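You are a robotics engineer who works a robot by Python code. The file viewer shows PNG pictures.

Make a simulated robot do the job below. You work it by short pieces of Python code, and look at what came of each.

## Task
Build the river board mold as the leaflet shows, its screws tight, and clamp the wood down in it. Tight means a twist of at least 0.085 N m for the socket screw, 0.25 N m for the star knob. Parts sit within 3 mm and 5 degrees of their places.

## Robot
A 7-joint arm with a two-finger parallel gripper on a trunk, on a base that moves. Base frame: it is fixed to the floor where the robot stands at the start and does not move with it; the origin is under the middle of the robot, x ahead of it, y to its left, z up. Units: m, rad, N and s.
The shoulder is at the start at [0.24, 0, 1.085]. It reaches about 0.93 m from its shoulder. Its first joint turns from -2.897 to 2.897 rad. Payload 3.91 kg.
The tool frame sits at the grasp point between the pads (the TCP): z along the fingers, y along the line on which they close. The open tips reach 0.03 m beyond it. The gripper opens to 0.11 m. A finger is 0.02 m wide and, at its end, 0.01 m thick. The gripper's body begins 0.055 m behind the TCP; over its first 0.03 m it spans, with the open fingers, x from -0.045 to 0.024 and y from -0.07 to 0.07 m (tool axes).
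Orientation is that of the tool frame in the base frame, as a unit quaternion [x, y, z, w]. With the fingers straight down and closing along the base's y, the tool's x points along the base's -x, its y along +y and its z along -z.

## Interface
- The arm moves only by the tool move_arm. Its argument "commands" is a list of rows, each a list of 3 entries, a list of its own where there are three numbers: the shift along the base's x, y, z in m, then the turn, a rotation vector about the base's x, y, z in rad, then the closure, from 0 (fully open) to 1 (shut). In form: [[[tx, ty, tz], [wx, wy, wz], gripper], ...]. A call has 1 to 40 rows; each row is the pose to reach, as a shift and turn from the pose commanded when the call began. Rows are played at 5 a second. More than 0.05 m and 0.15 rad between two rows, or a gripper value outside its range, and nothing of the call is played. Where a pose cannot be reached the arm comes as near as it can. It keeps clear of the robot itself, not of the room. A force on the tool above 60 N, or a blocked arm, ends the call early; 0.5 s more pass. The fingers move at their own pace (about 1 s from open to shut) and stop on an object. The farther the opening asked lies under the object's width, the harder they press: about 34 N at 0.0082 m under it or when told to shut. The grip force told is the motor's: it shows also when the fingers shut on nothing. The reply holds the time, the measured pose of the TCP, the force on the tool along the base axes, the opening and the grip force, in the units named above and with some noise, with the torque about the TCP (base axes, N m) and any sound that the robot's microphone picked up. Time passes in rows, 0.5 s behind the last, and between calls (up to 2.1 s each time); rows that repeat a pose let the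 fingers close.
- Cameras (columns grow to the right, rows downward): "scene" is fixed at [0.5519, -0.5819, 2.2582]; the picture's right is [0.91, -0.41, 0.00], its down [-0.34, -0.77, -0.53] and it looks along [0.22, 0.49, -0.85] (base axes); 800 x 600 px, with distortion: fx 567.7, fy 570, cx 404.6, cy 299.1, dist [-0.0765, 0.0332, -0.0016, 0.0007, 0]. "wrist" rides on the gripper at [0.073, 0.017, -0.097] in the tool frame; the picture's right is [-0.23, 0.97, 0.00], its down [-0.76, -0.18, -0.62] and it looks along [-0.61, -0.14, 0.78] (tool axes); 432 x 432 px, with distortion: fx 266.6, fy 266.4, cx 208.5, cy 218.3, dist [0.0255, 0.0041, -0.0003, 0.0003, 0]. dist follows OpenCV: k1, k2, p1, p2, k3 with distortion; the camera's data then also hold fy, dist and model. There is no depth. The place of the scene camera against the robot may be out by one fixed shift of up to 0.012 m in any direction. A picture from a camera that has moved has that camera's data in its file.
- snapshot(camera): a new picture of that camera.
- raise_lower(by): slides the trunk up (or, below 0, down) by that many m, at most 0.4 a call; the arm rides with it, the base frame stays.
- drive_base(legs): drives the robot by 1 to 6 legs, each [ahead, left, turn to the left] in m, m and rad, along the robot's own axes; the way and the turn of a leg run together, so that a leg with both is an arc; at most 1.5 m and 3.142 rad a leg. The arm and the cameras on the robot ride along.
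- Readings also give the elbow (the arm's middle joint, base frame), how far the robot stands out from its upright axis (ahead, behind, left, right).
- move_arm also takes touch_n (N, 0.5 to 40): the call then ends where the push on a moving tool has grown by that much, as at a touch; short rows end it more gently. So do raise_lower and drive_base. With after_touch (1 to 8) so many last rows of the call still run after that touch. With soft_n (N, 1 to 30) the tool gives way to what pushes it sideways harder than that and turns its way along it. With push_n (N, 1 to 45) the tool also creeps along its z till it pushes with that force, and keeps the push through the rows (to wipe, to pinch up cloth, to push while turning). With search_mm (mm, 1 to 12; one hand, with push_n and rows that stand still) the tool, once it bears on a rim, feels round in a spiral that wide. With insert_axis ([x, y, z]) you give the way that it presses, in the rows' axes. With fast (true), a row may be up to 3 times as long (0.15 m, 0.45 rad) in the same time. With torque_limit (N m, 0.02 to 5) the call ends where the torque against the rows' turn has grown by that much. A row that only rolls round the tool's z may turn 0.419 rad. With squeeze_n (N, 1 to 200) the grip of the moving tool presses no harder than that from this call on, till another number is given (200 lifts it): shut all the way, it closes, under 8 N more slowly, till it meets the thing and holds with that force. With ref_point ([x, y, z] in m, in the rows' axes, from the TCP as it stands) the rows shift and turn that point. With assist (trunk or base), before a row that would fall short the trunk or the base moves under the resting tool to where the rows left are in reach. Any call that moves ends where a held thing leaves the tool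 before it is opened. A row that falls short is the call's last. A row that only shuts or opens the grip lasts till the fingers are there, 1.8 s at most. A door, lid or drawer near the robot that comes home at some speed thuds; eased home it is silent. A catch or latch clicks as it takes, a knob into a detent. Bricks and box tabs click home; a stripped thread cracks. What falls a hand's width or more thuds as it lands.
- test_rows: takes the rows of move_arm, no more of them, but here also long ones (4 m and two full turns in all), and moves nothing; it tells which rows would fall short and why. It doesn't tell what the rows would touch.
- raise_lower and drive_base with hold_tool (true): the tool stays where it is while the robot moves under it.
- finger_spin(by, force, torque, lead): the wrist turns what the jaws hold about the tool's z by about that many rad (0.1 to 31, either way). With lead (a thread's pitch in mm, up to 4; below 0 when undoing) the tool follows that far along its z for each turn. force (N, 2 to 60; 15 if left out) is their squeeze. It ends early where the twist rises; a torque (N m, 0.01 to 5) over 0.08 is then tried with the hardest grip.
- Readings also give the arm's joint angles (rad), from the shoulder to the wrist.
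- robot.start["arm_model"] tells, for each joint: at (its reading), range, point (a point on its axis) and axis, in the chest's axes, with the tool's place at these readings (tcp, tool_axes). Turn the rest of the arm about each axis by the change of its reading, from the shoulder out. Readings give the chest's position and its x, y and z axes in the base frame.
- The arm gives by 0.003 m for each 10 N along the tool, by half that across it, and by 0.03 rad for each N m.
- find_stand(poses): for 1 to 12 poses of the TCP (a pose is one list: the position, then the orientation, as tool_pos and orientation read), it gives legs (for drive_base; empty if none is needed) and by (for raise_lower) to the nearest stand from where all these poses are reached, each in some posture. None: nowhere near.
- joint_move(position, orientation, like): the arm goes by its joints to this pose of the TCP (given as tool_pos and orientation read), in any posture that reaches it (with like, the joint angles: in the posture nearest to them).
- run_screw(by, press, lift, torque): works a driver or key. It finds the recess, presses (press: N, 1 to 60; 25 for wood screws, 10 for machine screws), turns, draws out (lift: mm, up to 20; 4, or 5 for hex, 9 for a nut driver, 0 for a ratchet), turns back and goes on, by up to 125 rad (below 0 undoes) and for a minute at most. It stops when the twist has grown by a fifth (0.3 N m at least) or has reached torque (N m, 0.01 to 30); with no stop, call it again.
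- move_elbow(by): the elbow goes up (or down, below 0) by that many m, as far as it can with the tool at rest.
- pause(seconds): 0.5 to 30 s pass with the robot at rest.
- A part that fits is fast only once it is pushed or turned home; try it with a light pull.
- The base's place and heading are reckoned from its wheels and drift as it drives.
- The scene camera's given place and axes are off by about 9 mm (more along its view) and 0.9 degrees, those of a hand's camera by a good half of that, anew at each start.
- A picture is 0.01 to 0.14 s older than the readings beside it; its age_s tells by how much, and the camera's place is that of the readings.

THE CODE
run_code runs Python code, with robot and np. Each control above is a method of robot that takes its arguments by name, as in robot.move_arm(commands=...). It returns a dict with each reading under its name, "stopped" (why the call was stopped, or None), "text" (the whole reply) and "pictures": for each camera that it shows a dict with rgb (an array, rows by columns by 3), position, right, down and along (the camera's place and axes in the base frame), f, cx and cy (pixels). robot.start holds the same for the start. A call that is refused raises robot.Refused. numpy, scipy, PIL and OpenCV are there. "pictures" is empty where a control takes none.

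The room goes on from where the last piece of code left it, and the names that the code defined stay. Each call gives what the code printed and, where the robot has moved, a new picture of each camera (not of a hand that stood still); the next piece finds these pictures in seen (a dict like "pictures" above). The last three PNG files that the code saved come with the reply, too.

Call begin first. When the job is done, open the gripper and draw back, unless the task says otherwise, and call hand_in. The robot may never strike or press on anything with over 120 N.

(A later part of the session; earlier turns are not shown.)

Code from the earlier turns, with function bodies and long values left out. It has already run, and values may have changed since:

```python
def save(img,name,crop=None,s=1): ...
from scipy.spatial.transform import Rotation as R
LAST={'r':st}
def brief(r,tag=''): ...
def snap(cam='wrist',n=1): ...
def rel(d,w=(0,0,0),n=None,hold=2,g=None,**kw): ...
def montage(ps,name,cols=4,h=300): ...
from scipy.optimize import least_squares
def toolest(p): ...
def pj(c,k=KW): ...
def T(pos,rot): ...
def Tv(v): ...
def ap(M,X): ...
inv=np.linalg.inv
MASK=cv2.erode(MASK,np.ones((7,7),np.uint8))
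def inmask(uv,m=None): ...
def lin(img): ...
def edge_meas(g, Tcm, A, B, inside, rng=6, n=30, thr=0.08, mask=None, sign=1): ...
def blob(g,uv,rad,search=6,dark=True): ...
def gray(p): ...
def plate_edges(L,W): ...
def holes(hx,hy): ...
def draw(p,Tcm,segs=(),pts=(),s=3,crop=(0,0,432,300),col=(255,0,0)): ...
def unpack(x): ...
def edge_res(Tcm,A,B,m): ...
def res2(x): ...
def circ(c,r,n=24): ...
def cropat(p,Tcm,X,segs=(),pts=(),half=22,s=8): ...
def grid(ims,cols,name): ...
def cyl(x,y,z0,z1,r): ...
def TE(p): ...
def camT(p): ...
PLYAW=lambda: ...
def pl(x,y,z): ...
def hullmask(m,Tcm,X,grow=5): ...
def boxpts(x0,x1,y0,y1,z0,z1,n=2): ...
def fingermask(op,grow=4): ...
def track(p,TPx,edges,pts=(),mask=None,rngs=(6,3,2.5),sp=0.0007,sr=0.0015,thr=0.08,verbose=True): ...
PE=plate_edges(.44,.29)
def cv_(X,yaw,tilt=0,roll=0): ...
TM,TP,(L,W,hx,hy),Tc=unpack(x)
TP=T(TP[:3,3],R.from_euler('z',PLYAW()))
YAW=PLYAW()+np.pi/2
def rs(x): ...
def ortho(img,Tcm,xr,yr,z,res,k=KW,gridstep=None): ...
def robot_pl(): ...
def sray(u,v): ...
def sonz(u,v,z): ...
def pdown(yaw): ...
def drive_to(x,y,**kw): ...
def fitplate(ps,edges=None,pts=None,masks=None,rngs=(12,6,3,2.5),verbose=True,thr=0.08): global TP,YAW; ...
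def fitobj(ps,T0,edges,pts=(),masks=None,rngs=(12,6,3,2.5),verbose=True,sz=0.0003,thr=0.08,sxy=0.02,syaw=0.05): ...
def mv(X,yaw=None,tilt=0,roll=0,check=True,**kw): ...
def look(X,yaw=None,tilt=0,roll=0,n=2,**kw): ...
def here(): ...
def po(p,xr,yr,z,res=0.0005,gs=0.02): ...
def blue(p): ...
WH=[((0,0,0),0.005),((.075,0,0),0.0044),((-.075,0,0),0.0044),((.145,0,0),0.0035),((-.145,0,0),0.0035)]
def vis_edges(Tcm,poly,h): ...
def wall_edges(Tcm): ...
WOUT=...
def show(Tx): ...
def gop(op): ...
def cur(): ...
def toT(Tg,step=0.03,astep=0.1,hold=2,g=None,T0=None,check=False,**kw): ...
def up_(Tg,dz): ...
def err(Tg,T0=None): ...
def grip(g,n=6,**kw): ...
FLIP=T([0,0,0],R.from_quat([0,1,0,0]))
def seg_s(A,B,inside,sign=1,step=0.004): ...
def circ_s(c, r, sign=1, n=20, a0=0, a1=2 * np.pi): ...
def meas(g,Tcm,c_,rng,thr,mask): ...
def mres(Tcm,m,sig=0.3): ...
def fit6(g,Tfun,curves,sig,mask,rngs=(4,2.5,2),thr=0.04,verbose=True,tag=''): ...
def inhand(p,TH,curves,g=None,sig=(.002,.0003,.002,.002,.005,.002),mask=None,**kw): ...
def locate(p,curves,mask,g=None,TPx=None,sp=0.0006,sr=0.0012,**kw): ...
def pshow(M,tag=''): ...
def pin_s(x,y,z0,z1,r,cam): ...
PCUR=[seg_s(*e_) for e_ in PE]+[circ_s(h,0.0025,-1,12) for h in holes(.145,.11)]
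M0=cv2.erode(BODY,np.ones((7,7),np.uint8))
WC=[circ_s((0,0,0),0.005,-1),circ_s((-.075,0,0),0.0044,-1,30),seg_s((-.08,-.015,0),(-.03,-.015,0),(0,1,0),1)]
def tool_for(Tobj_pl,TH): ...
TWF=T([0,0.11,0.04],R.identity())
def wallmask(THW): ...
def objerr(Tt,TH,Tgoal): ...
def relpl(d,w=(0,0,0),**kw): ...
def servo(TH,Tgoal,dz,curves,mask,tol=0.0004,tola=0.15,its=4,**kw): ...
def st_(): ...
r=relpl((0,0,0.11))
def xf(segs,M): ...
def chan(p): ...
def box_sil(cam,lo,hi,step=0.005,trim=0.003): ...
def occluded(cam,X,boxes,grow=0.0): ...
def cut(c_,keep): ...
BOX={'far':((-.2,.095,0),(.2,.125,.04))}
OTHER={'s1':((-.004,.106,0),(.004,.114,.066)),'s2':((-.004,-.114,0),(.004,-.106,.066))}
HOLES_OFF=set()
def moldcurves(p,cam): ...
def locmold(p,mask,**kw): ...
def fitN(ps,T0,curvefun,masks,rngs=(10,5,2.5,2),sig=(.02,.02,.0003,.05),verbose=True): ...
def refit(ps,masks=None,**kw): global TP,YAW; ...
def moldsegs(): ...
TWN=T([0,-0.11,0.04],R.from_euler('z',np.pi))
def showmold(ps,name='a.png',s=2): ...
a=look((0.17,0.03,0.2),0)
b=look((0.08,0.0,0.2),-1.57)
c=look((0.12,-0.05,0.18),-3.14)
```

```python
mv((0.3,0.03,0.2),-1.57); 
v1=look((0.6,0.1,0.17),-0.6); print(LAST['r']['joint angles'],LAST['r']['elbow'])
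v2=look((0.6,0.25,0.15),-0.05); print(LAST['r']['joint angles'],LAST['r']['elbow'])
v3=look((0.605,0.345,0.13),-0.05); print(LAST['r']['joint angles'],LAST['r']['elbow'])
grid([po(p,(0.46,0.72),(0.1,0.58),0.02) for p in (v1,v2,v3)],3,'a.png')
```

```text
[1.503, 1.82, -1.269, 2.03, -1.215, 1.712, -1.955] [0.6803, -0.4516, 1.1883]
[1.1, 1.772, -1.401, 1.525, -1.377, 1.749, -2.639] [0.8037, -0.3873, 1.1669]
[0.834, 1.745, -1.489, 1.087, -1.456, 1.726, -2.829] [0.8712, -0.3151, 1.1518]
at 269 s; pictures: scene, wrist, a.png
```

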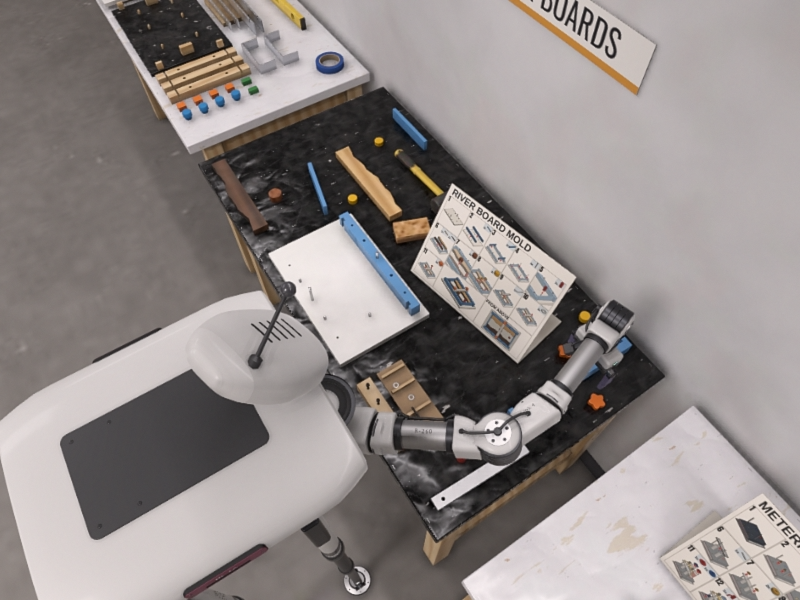

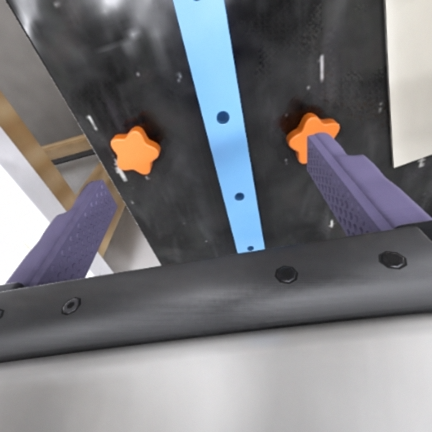

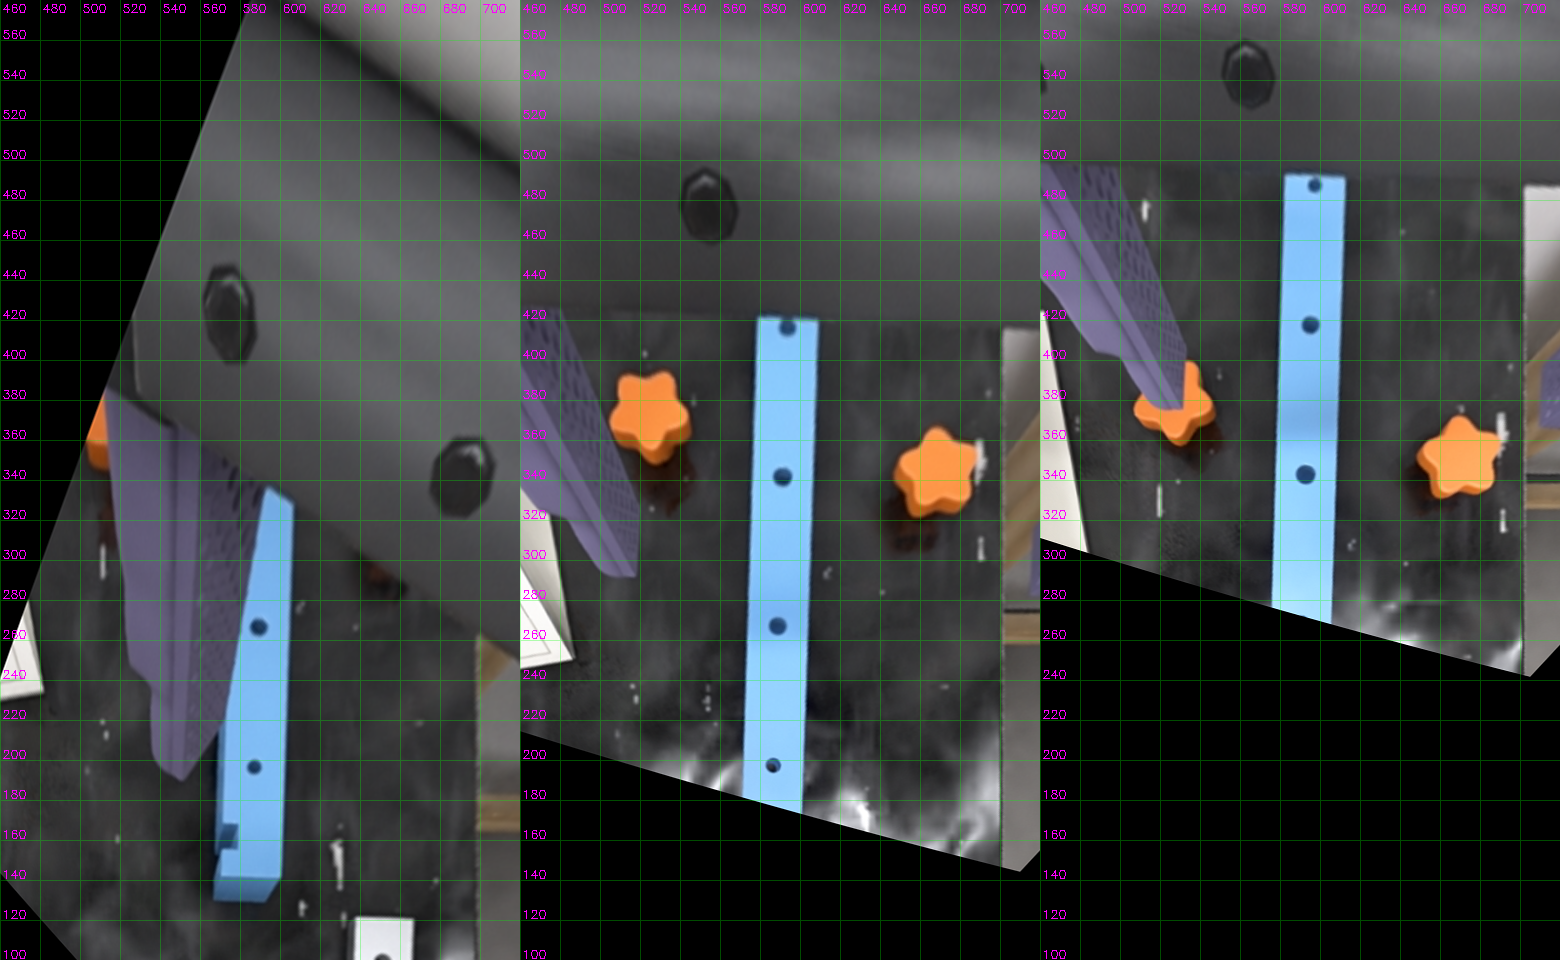

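```python
TW=TP@T([0.592,0.342,0.020],R.from_euler('z',np.radians(88.1)))
vs=[v1,v2,v3]
for p in vs: p['g']=blue(p)
TW=fitobj(vs,TW,{i:wall_edges(inv(camT(p))@TW) for i,p in enumerate(vs)},WH,rngs=(5,3,2.5),sz=0.001); show(TW)
Tg=TW@T([0,0,0.003],R.identity())@FLIP
toT(up_(Tg,0.07),g=gop(0.046),check=True,hold=4)
toT(up_(Tg,0.036),check=True); err(up_(Tg,0.036))
toT(Tg,step=0.01,touch_n=8,check=True); err(Tg)
p=snap(n=2); save(draw(p,inv(camT(p))@TW,WOUT,s=3),'a.png'); print(LAST['r']['joint angles'])
```

```text
fit n [[22, 0], [39, 40, 0, 0], [37, 35, 0, 0]] [1, 3, 2] cost 11.0 shift mm [0.08 0.12 0.17] yaw 0.04 sd [0.37 0.4  0.48] 0.06
[591.88 342.08  20.17] [ 0.    0.   88.14]
err mm [-0.67 -0.83  1.27] deg [ 0.08  0.02 -0.04]
err mm [-0.62  0.92  0.4 ] deg [ 0.04  0.04 -0.09]
[0.86, 1.607, -1.574, 1.199, -1.536, 1.58, -2.775]
at 274 s; pictures: scene, wrist, a.png
```

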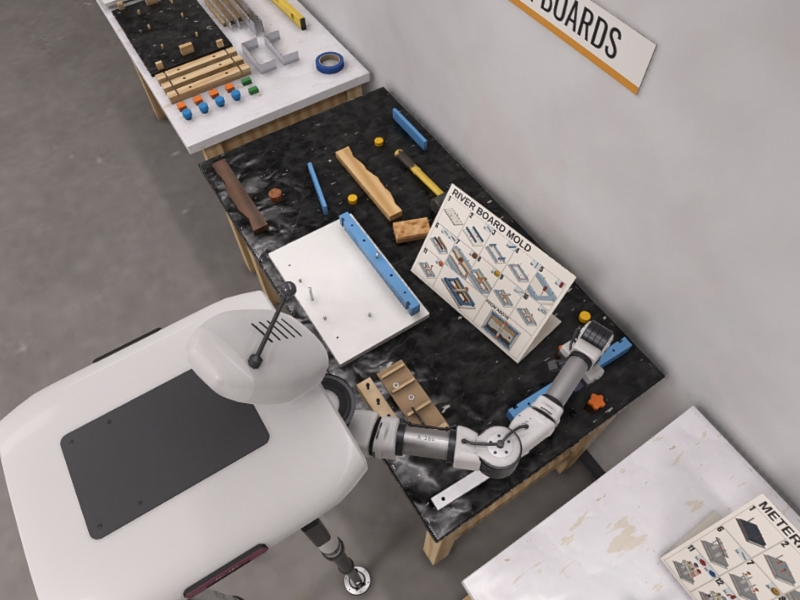

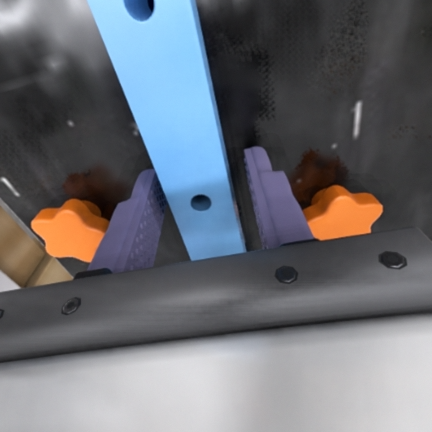

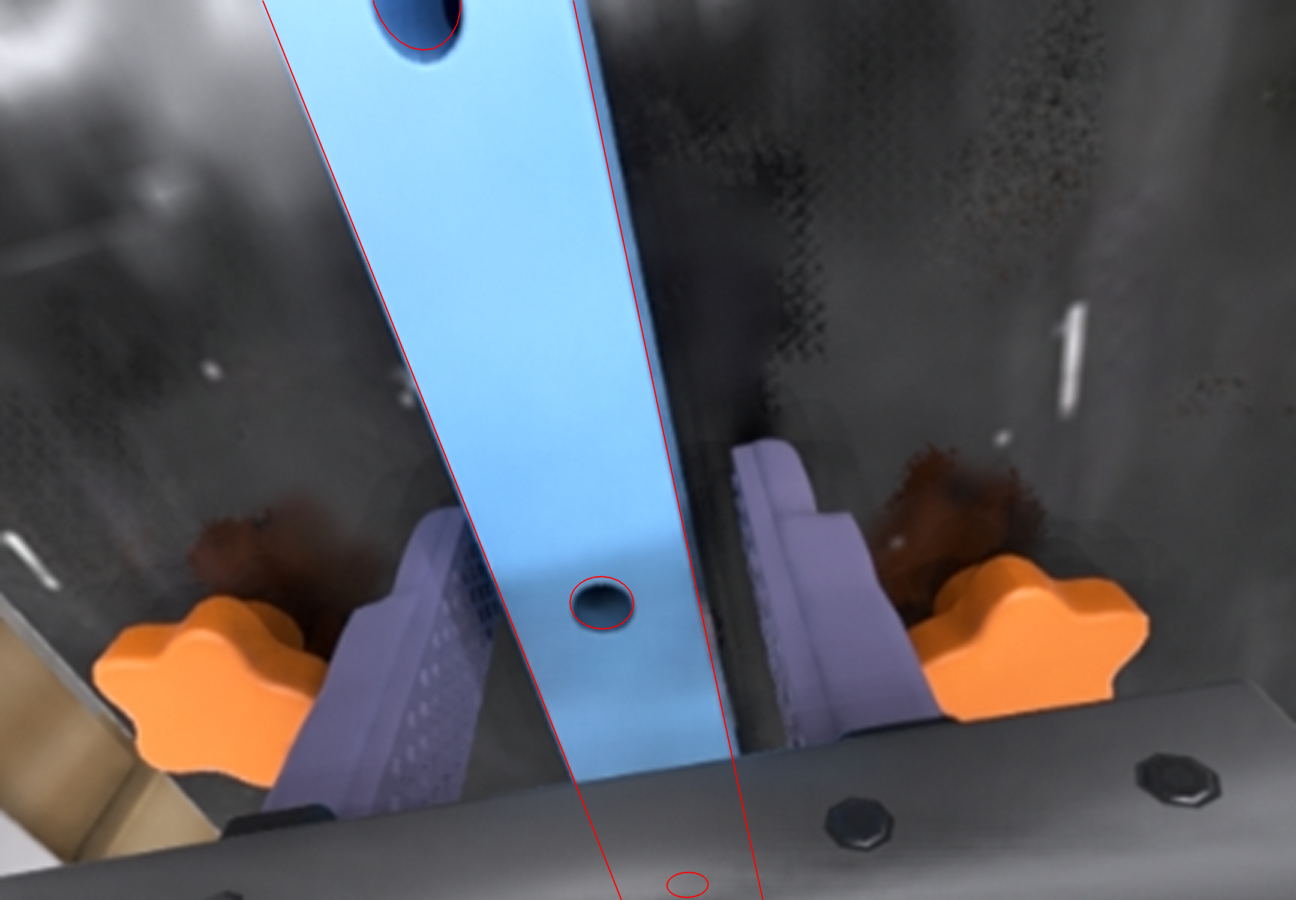

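```python
grip(1.0,n=7)
p=snap(n=2); THW=inv(TE(p))@TW
r=rel((0,0,0.015),n=3,hold=3); brief(r)
r=rel((0,0,0.115),hold=4); brief(r)
p2=snap(n=3)
THW[1,3]=0
THW=inhand(p2,THW,WC,g=blue(p2),mask=M0,rngs=(6,3,2)); print(THW)
mv((0.58,0.1,0.152),-0.05); mv((0.55,0.1,0.152),-1.57); mv((0.2,0.03,0.152),-1.57); mv((0.0,-0.1,0.152),-1.57)
TWN=T([0,-0.11,0.04],R.identity())
toT(up_(tool_for(TWN,THW),0.08),hold=3,check=True)
p=snap(n=2); mk=wallmask(THW)
Tt=locmold(p,mk); objerr(Tt,THW,TWN)
save(draw(p,inv(Tt@TM),moldsegs()+xf(WOUT,Tt@THW),holes(hx,hy),s=3),'a.png'); print(LAST['r']['joint angles'])
```

```text
t 275.6 pos [1.2024, -0.1863, 0.9024] q [-0.066, 0.998, -0.001, 0.001] F [0.5, -1.1, 0.6] T [-0.04, -0.06, 0.02] open 0.03 gf 34.1 stopped None
    ['mean force: [0.09, -0.62, 0.22]', "joints allow a turn about the tool's z of: [5.76, -0.175]"]
 t 276.8 pos [1.203, -0.1873, 0.9155] q [-0.067, 0.998, 0.0, 0.001] F [-0.6, -0.5, -4.2] T [-0.02, 0.01, -0.01] open 0.03 gf 34.0 stopped None
    ['mean force: [-0.17, -0.09, -4.12]', "joints allow a turn about the tool's z of: [5.76, -0.175]"]
 t 278.5 pos [1.2027, -0.1859, 1.0309] q [-0.067, 0.998, 0.001, 0.0] F [0.3, -0.1, -4.4] T [-0.01, -0.03, -0.01] open 0.03 gf 34.4 stopped None
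    ['mean force: [-0.22, 0.02, -3.84]', "joints allow a turn about the tool's z of: [5.934, -0.175]"]
inhand n [20, 14, 11] cost 7.7 x(1e-3) [ 1.06  0.02  0.18 -0.2   4.87 -0.81] sd [0.04 0.07 0.15 1.99 4.46 1.24]
[[-1.      0.0008 -0.0057 -0.0002]
 [ 0.0008  1.     -0.0008  0.    ]
 [ 0.0057 -0.0008 -1.      0.0032]
 [ 0.      0.      0.      1.    ]]
locate n [0, 0, 0, 0, 0, 0, 0, 0, 0, 0, 0, 0, 0, 0, 0] cost 0.0 x(1e-3) [0. 0. 0. 0. 0. 0.] sd [0.6 0.6 0.6 1.2 1.2 1.2]
  obj-goal mm [-0.44 -0.76 80.49] deg [-0.33  0.17  0.25]
[-0.216, 1.859, -1.454, 1.92, -1.253, 1.578, 0.574]
at 290 s; pictures: scene, wrist, a.png
```

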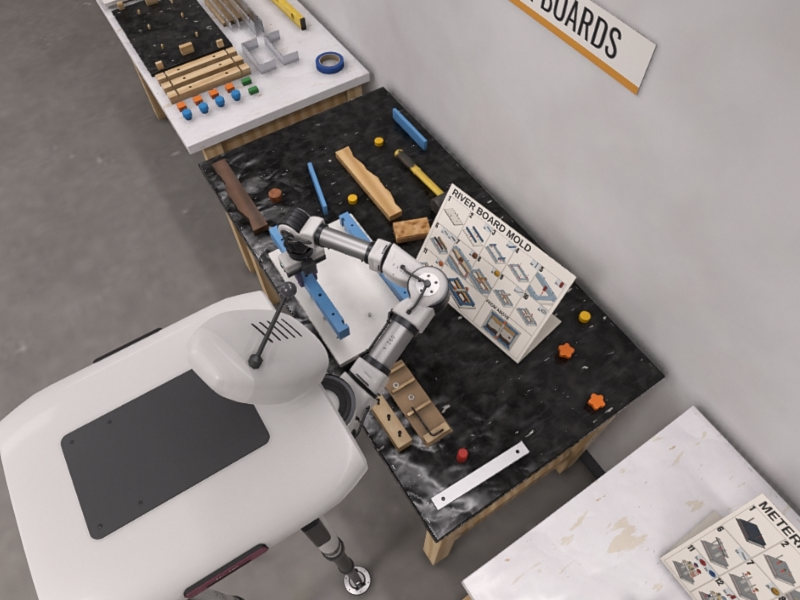

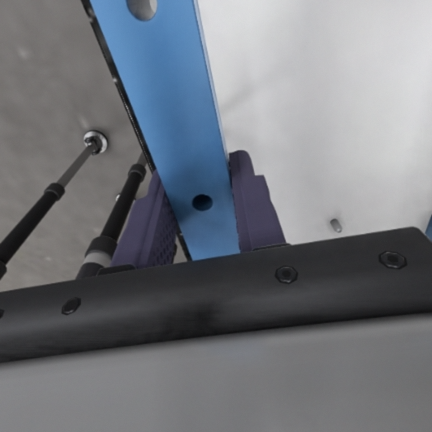

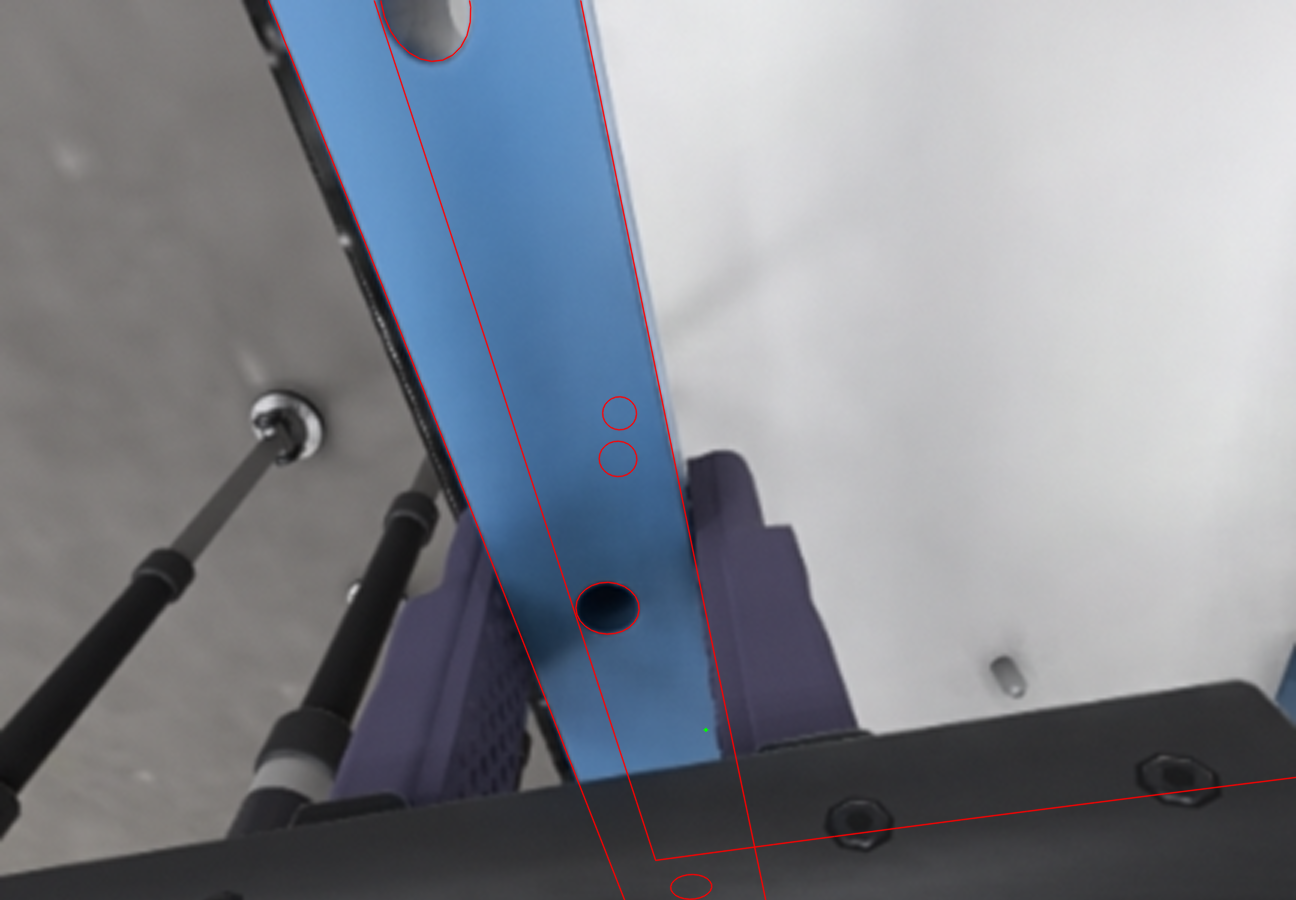

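```python
THW[:3,:3]=(R.from_rotvec([0,0.0048,0]).inv()).as_matrix()@THW[:3,:3] if False else FLIP[:3,:3]
print(THW)
def multi(TH,Tgoal,offs,locfun,final):
    """visit offsets (plate frame, relative to now), average measured - commanded; end at goal+final"""
    cum=np.zeros(3);ds=[];ws=[]
    for o in offs:
        o=np.array(o,float)
        if np.linalg.norm(o-cum)>0: relpl(o-cum,hold=2)
        cum=o; p=snap(n=1);Tt=locfun(p);M=Tt@TH
        ds.append(M[:3,3]-Tgoal[:3,3]-cum);ws.append(R.from_matrix(M[:3,:3]@Tgoal[:3,:3].T).as_rotvec())
    ds=np.array(ds);ws=np.array(ws);print((ds*1000).round(2).tolist(),np.degrees(ws.mean(0)).round(2))
    d=ds.mean(0)+cum;w=ws.mean(0)
    off=(inv(TH)[:3,3]);lev=(Tt[:3,3]-M[:3,3])
    relpl(np.array(final)-d+np.cross(-w,lev),-w,hold=2)
    return p,Tt
def loc_wall(p):
    cam=ap(inv(TP),camT(p)[:3,3]); cs=moldcurves(p,cam)+pin_s(0,-.11,0.015,0.05,.004,cam)+pin_s(-.075,-.11,0.002,0.008,.004,cam)+pin_s(.135,0,0.002,0.010,.004,cam)
    return locate(p,cs,mk)
p,Tt=multi(THW,TWN,[(0,0,0),(0,-0.035,0),(0.004,-0.03,-0.005),(0,0.045,0),(-0.004,0.05,-0.005)],loc_wall,(0,0,0.072))
save(draw(p,inv(Tt@TM),moldsegs(),holes(hx,hy),s=3),'a.png')
p=snap(); objerr(inv(TP)@TE(p),THW,TWN)
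r=relpl((0,0,-0.02),n=10,hold=0,touch_n=4); brief(r)
p=snap(); objerr(inv(TP)@TE(p),THW,TWN)
```

```text
[[-1.      0.      0.     -0.0002]
 [ 0.      1.      0.      0.    ]
 [ 0.      0.     -1.      0.0032]
 [ 0.      0.      0.      1.    ]]
locate n [0, 0, 0, 0, 0, 0, 0, 0, 0, 0, 0, 0, 0, 0, 0, 0, 0, 0, 0, 4, 4] cost 3.0 x(1e-3) [ 0.33  1.69 -0.01 -0.38  0.14 -0.6 ] sd [0.65 0.41 0.6  1.24 1.2  1.29]
locate n [0, 0, 0, 0, 0, 0, 0, 0, 0, 0, 0, 0, 0, 0, 0, 4, 8, 0, 0, 4, 4] cost 13.3 x(1e-3) [ 1.39 -0.06 -0.    0.03  0.21  0.36] sd [0.68 0.2  0.6  1.19 1.21 1.05]
locate n [0, 0, 0, 0, 0, 0, 0, 0, 0, 0, 0, 0, 0, 0, 0, 1, 7, 0, 0, 4, 4] cost 9.2 x(1e-3) [ 0.79  0.42 -0.01 -0.14  0.21 -0.52] sd [0.6  0.18 0.6  1.19 1.2  1.03]
locate n [29, 0, 0, 0, 0, 31, 0, 0, 0, 0, 0, 0, 0, 0, 0, 3, 0, 0, 0, 0, 0] cost 9.5 x(1e-3) [ 3.45  0.6   0.65 -0.69  0.78  0.64] sd [0.25 0.24 0.17 1.26 1.24 1.02]
locate n [29, 0, 0, 0, 0, 31, 0, 0, 0, 0, 0, 0, 0, 0, 0, 12, 0, 0, 0, 0, 0] cost 2.2 x(1e-3) [-0.15  0.17  0.86  0.13  0.31  0.14] sd [0.18 0.21 0.15 1.11 1.12 0.96]
[[-0.78, 0.92, 80.49], [-1.75, 0.12, 80.13], [-1.04, 0.22, 80.8], [-4.27, 0.03, 79.8], [-0.56, -0.45, 79.61]] [-0.36 -0.16  0.23]
  obj-goal mm [ 0.91  0.14 71.63] deg [-0.13  0.26  0.18]
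 t 297.3 pos [0.6579, 0.321, 0.975] q [0.646, 0.764, 0.001, -0.002] F [0.1, -0.5, -5.0] T [0.01, 0.01, 0.0] open 0.03 gf 34.5 stopped None
    ["joints allow a turn about the tool's z of: [2.443, -3.665]"]
  obj-goal mm [ 1.87 -0.29 53.07] deg [-0.21  0.18  0.12]
at 297 s; pictures: scene, wrist, a.png
```

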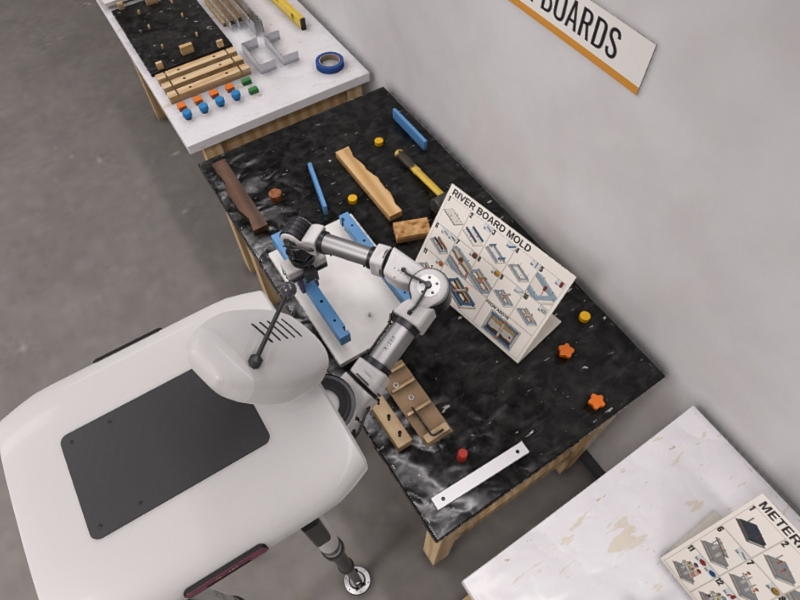

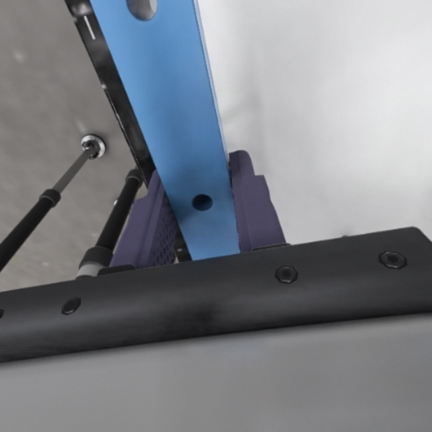

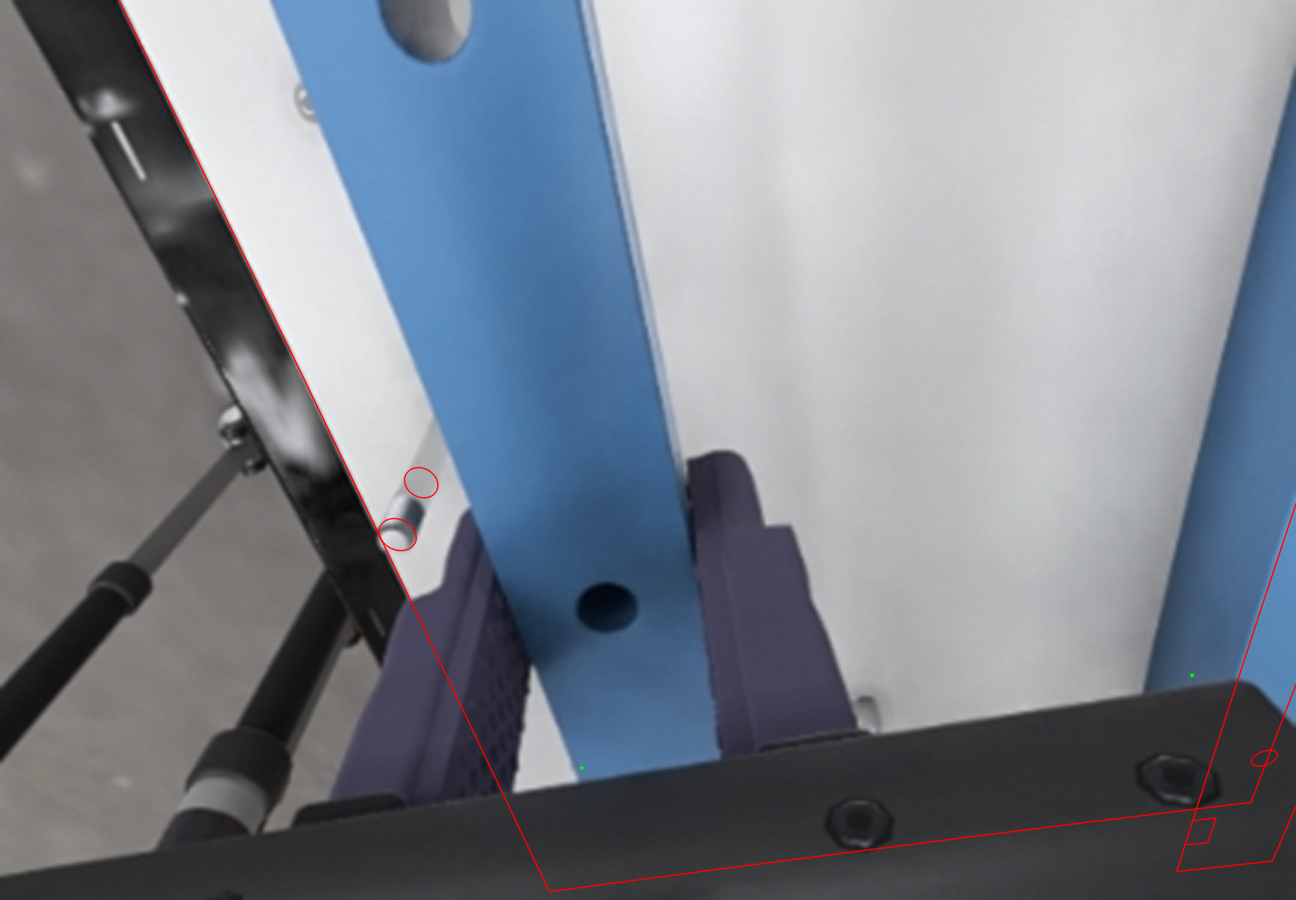

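```python
def pose_now(TH,Tgoal):
    p=snap(); return objerr(inv(TP)@TE(p),TH,Tgoal)
r=relpl((-0.0009,0,-0.018),np.radians([0.15,-0.2,-0.15]),n=8,hold=2,touch_n=6); brief(r); pose_now(THW,TWN)
r=relpl((0,0,-0.019),n=8,hold=2,touch_n=6); brief(r); d,w=pose_now(THW,TWN)
if not r['stopped']:
    r=relpl((0,0,-0.022),n=14,hold=0,touch_n=8); brief(r); pose_now(THW,TWN)
```

```text
t 299.4 pos [0.6572, 0.3224, 0.9558] q [0.647, 0.762, 0.0, 0.0] F [-0.1, -1.7, -4.1] T [-0.04, 0.02, 0.0] open 0.03 gf 33.6 stopped None
    ['mean force: [0.36, -0.17, -4.28]', "joints allow a turn about the tool's z of: [2.443, -3.491]"]
  obj-goal mm [ 0.46 -0.58 34.35] deg [-0.04  0.   -0.22]
 t 301.6 pos [0.6582, 0.3217, 0.9369] q [0.647, 0.762, 0.0, 0.0] F [-0.2, -0.2, -4.8] T [0.0, 0.01, 0.0] open 0.03 gf 33.6 stopped None
    ['mean force: [-0.27, 0.29, -4.23]', "joints allow a turn about the tool's z of: [2.443, -3.491]"]
  obj-goal mm [ 1.18 -0.35 15.37] deg [-0.01 -0.02 -0.16]
 t 304.9 pos [0.6571, 0.3212, 0.9219] q [0.647, 0.762, -0.001, 0.001] F [-0.7, -0.1, -2.3] T [-0.02, 0.03, -0.01] open 0.03 gf 33.8 stopped stopped in row 14: the force on the tool changed by as much as was asked; the commanded pose now lies on the row's line, as far along as the tool got
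    ["joints allow a turn about the tool's z of: [2.443, -3.491]", "stopped in row 14: the force on the tool changed by as much as was asked; the commanded pose now lies on the row's line, as far along as the tool got"]
  obj-goal mm [ 0.89 -0.61  0.11] deg [ 0.   -0.05 -0.12]
at 305 s; pictures: scene, wrist
```

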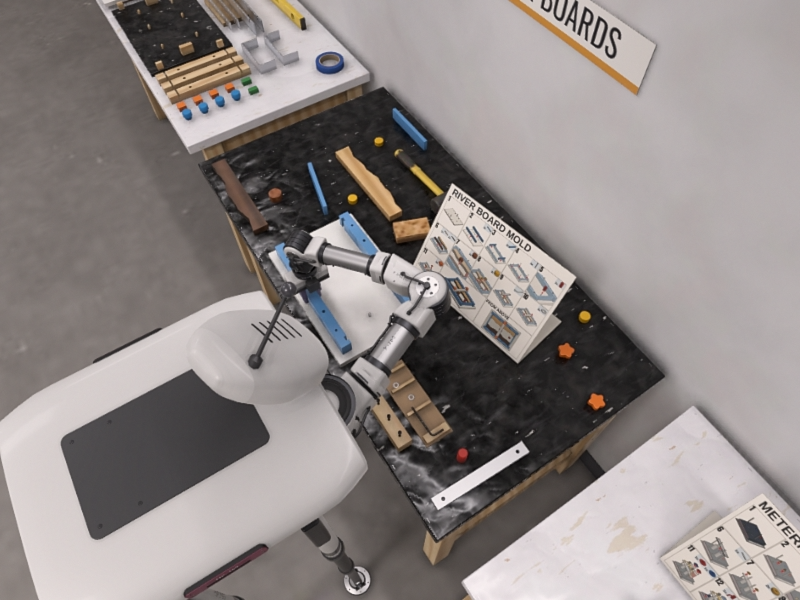

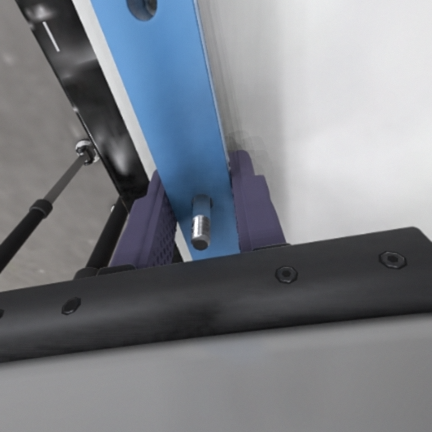

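```python
r=relpl((0,0,-0.003),n=3,hold=3); brief(r); pose_now(THW,TWN)
r=relpl((0,0,0.002),n=1,hold=1)
grip(gop(0.06),n=5)
r=relpl((0,0,0.11)); grip(0,n=3)
BOX['near']=((-.2,-.125,0),(.2,-.095,.04)); TWN=T([0,-0.11,0.04],R.from_euler('z',np.pi))
a=look((0.0,-0.05,0.22),-1.57)
mv((0.3,0.03,0.22),-1.57)
drive_to(-0.25,-0.58)
a=look((-0.13,0.03,0.2),0); b=look((-0.14,0.0,0.2),-1.57); c=look((-0.13,-0.04,0.2),-3.14)
refit([a,b,c],rngs=(14,8,4,2.5,2)); showmold([a,b,c]); print(robot_pl())
```

```text
t 306.1 pos [0.6571, 0.3212, 0.9219] q [0.647, 0.762, -0.001, 0.001] F [0.9, 0.4, 5.2] T [-0.15, -0.01, -0.01] open 0.03 gf 33.9 stopped None
    ['mean force: [0.46, -0.07, 5.51]', "joints allow a turn about the tool's z of: [2.443, -3.491]"]
  obj-goal mm [ 0.89 -0.61  0.11] deg [ 0.01 -0.05 -0.12]
 t 308.8 pos [0.6568, 0.3211, 0.9219] q [0.647, 0.762, -0.001, 0.001] F [-0.9, -0.4, 0.0] T [0.0, -0.01, -0.01] open 0.0598 gf 0.0 stopped None
    ['mean force: [0.31, -0.13, -0.23]', "joints allow a turn about the tool's z of: [2.443, -3.491]"]
 t 311.5 pos [0.6565, 0.322, 1.0309] q [0.647, 0.762, 0.0, 0.0] F [-0.1, -0.1, 0.7] T [0.0, 0.02, 0.01] open 0.1097 gf 0.0 stopped None
    ['mean force: [-0.13, 0.27, -0.3]', "joints allow a turn about the tool's z of: [2.443, -3.665]"]
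 t 321.3 pos [0.6727, 0.6909, 1.0993] q [0.65, 0.76, -0.001, 0.001] F [0.3, -0.2, -0.6] T [0.02, -0.02, -0.01] open 0.1097 gf 0.1 stopped None
legs [[-0.07418217419006325, 0.6731724380987091, 0.0]] dt 5.7 now (array([-0.2396, -0.5749]), np.float64(-0.012446058914782204)) [0.61, 0.34, 0.34, 0.34]
fitN n [185, 129, 170] cost 123.4 shift mm [16.3   2.18 -0.02] yaw -0.54 sd [0.44 0.41 0.23] 0.05
(array([-0.2514, -0.5806]), np.float64(-0.002963535794617028))
at 333 s; pictures: scene, wrist, a.png
```

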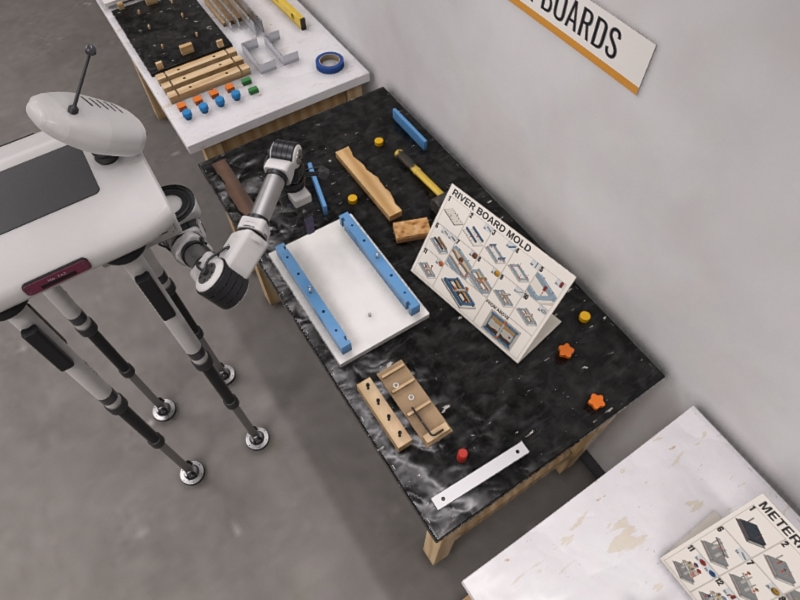

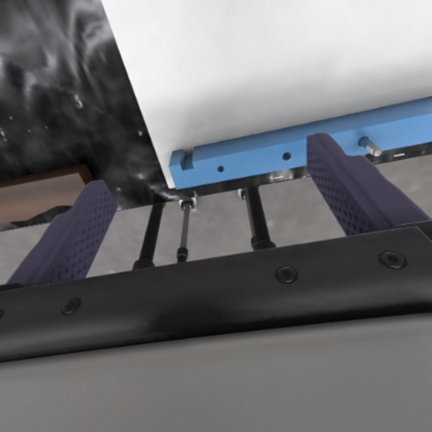

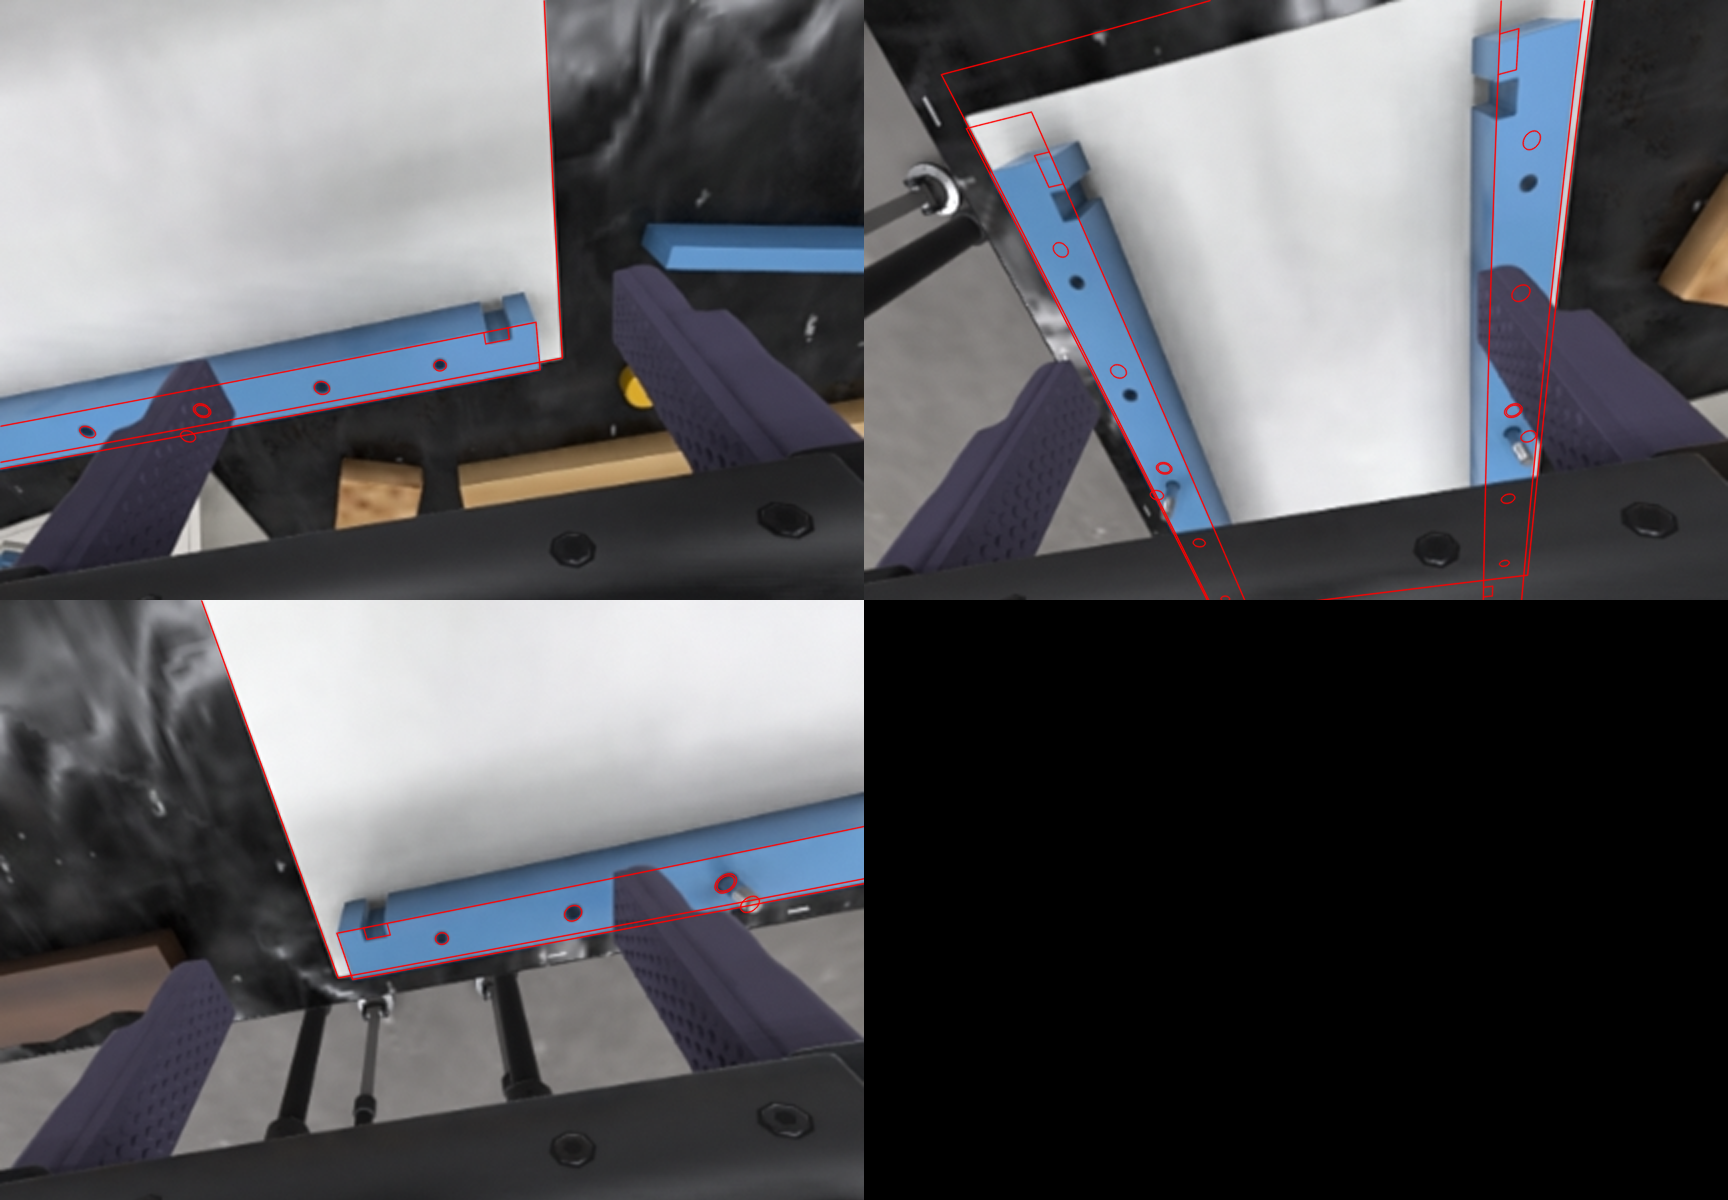

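```python
_mres=mres
def mres(Tcm,m,sig=0.3):
    r=((pj(ap(Tcm,m[:,:3]))-m[:,3:5])*m[:,5:7]).sum(1)/sig
    c=2.0; r=np.sign(r)*c*np.sqrt(2*(np.sqrt(1+(r/c)**2)-1)+1e-12)
    return r/max(1,np.sqrt(len(m)/8))
_ls=least_squares
def least_squares(f,x,loss=None,f_scale=None,**kw): return _ls(f,x,**kw)
refit([a,b,c],rngs=(8,4,2.5,2)); showmold([a,b,c],s=1)
v1=look((-0.37,0.09,0.15),-1.57-0.26); v2=look((-0.29,0.085,0.14),-1.57-0.26); v3=look((-0.365,0.1,0.15),-0.26)
im=np.vstack([po(p,(-0.52,-0.22),(0.04,0.17),0.02,res=0.0003,gs=0.02) for p in (v1,v2,v3)]); save(im,'b.png')
```

```text
fitN n [186, 242, 170] cost 113.0 shift mm [ 0.47 -0.19 -0.03] yaw -0.05 sd [0.28 0.3  0.21] 0.04
at 342 s; pictures: scene, wrist, a.png, b.png
```

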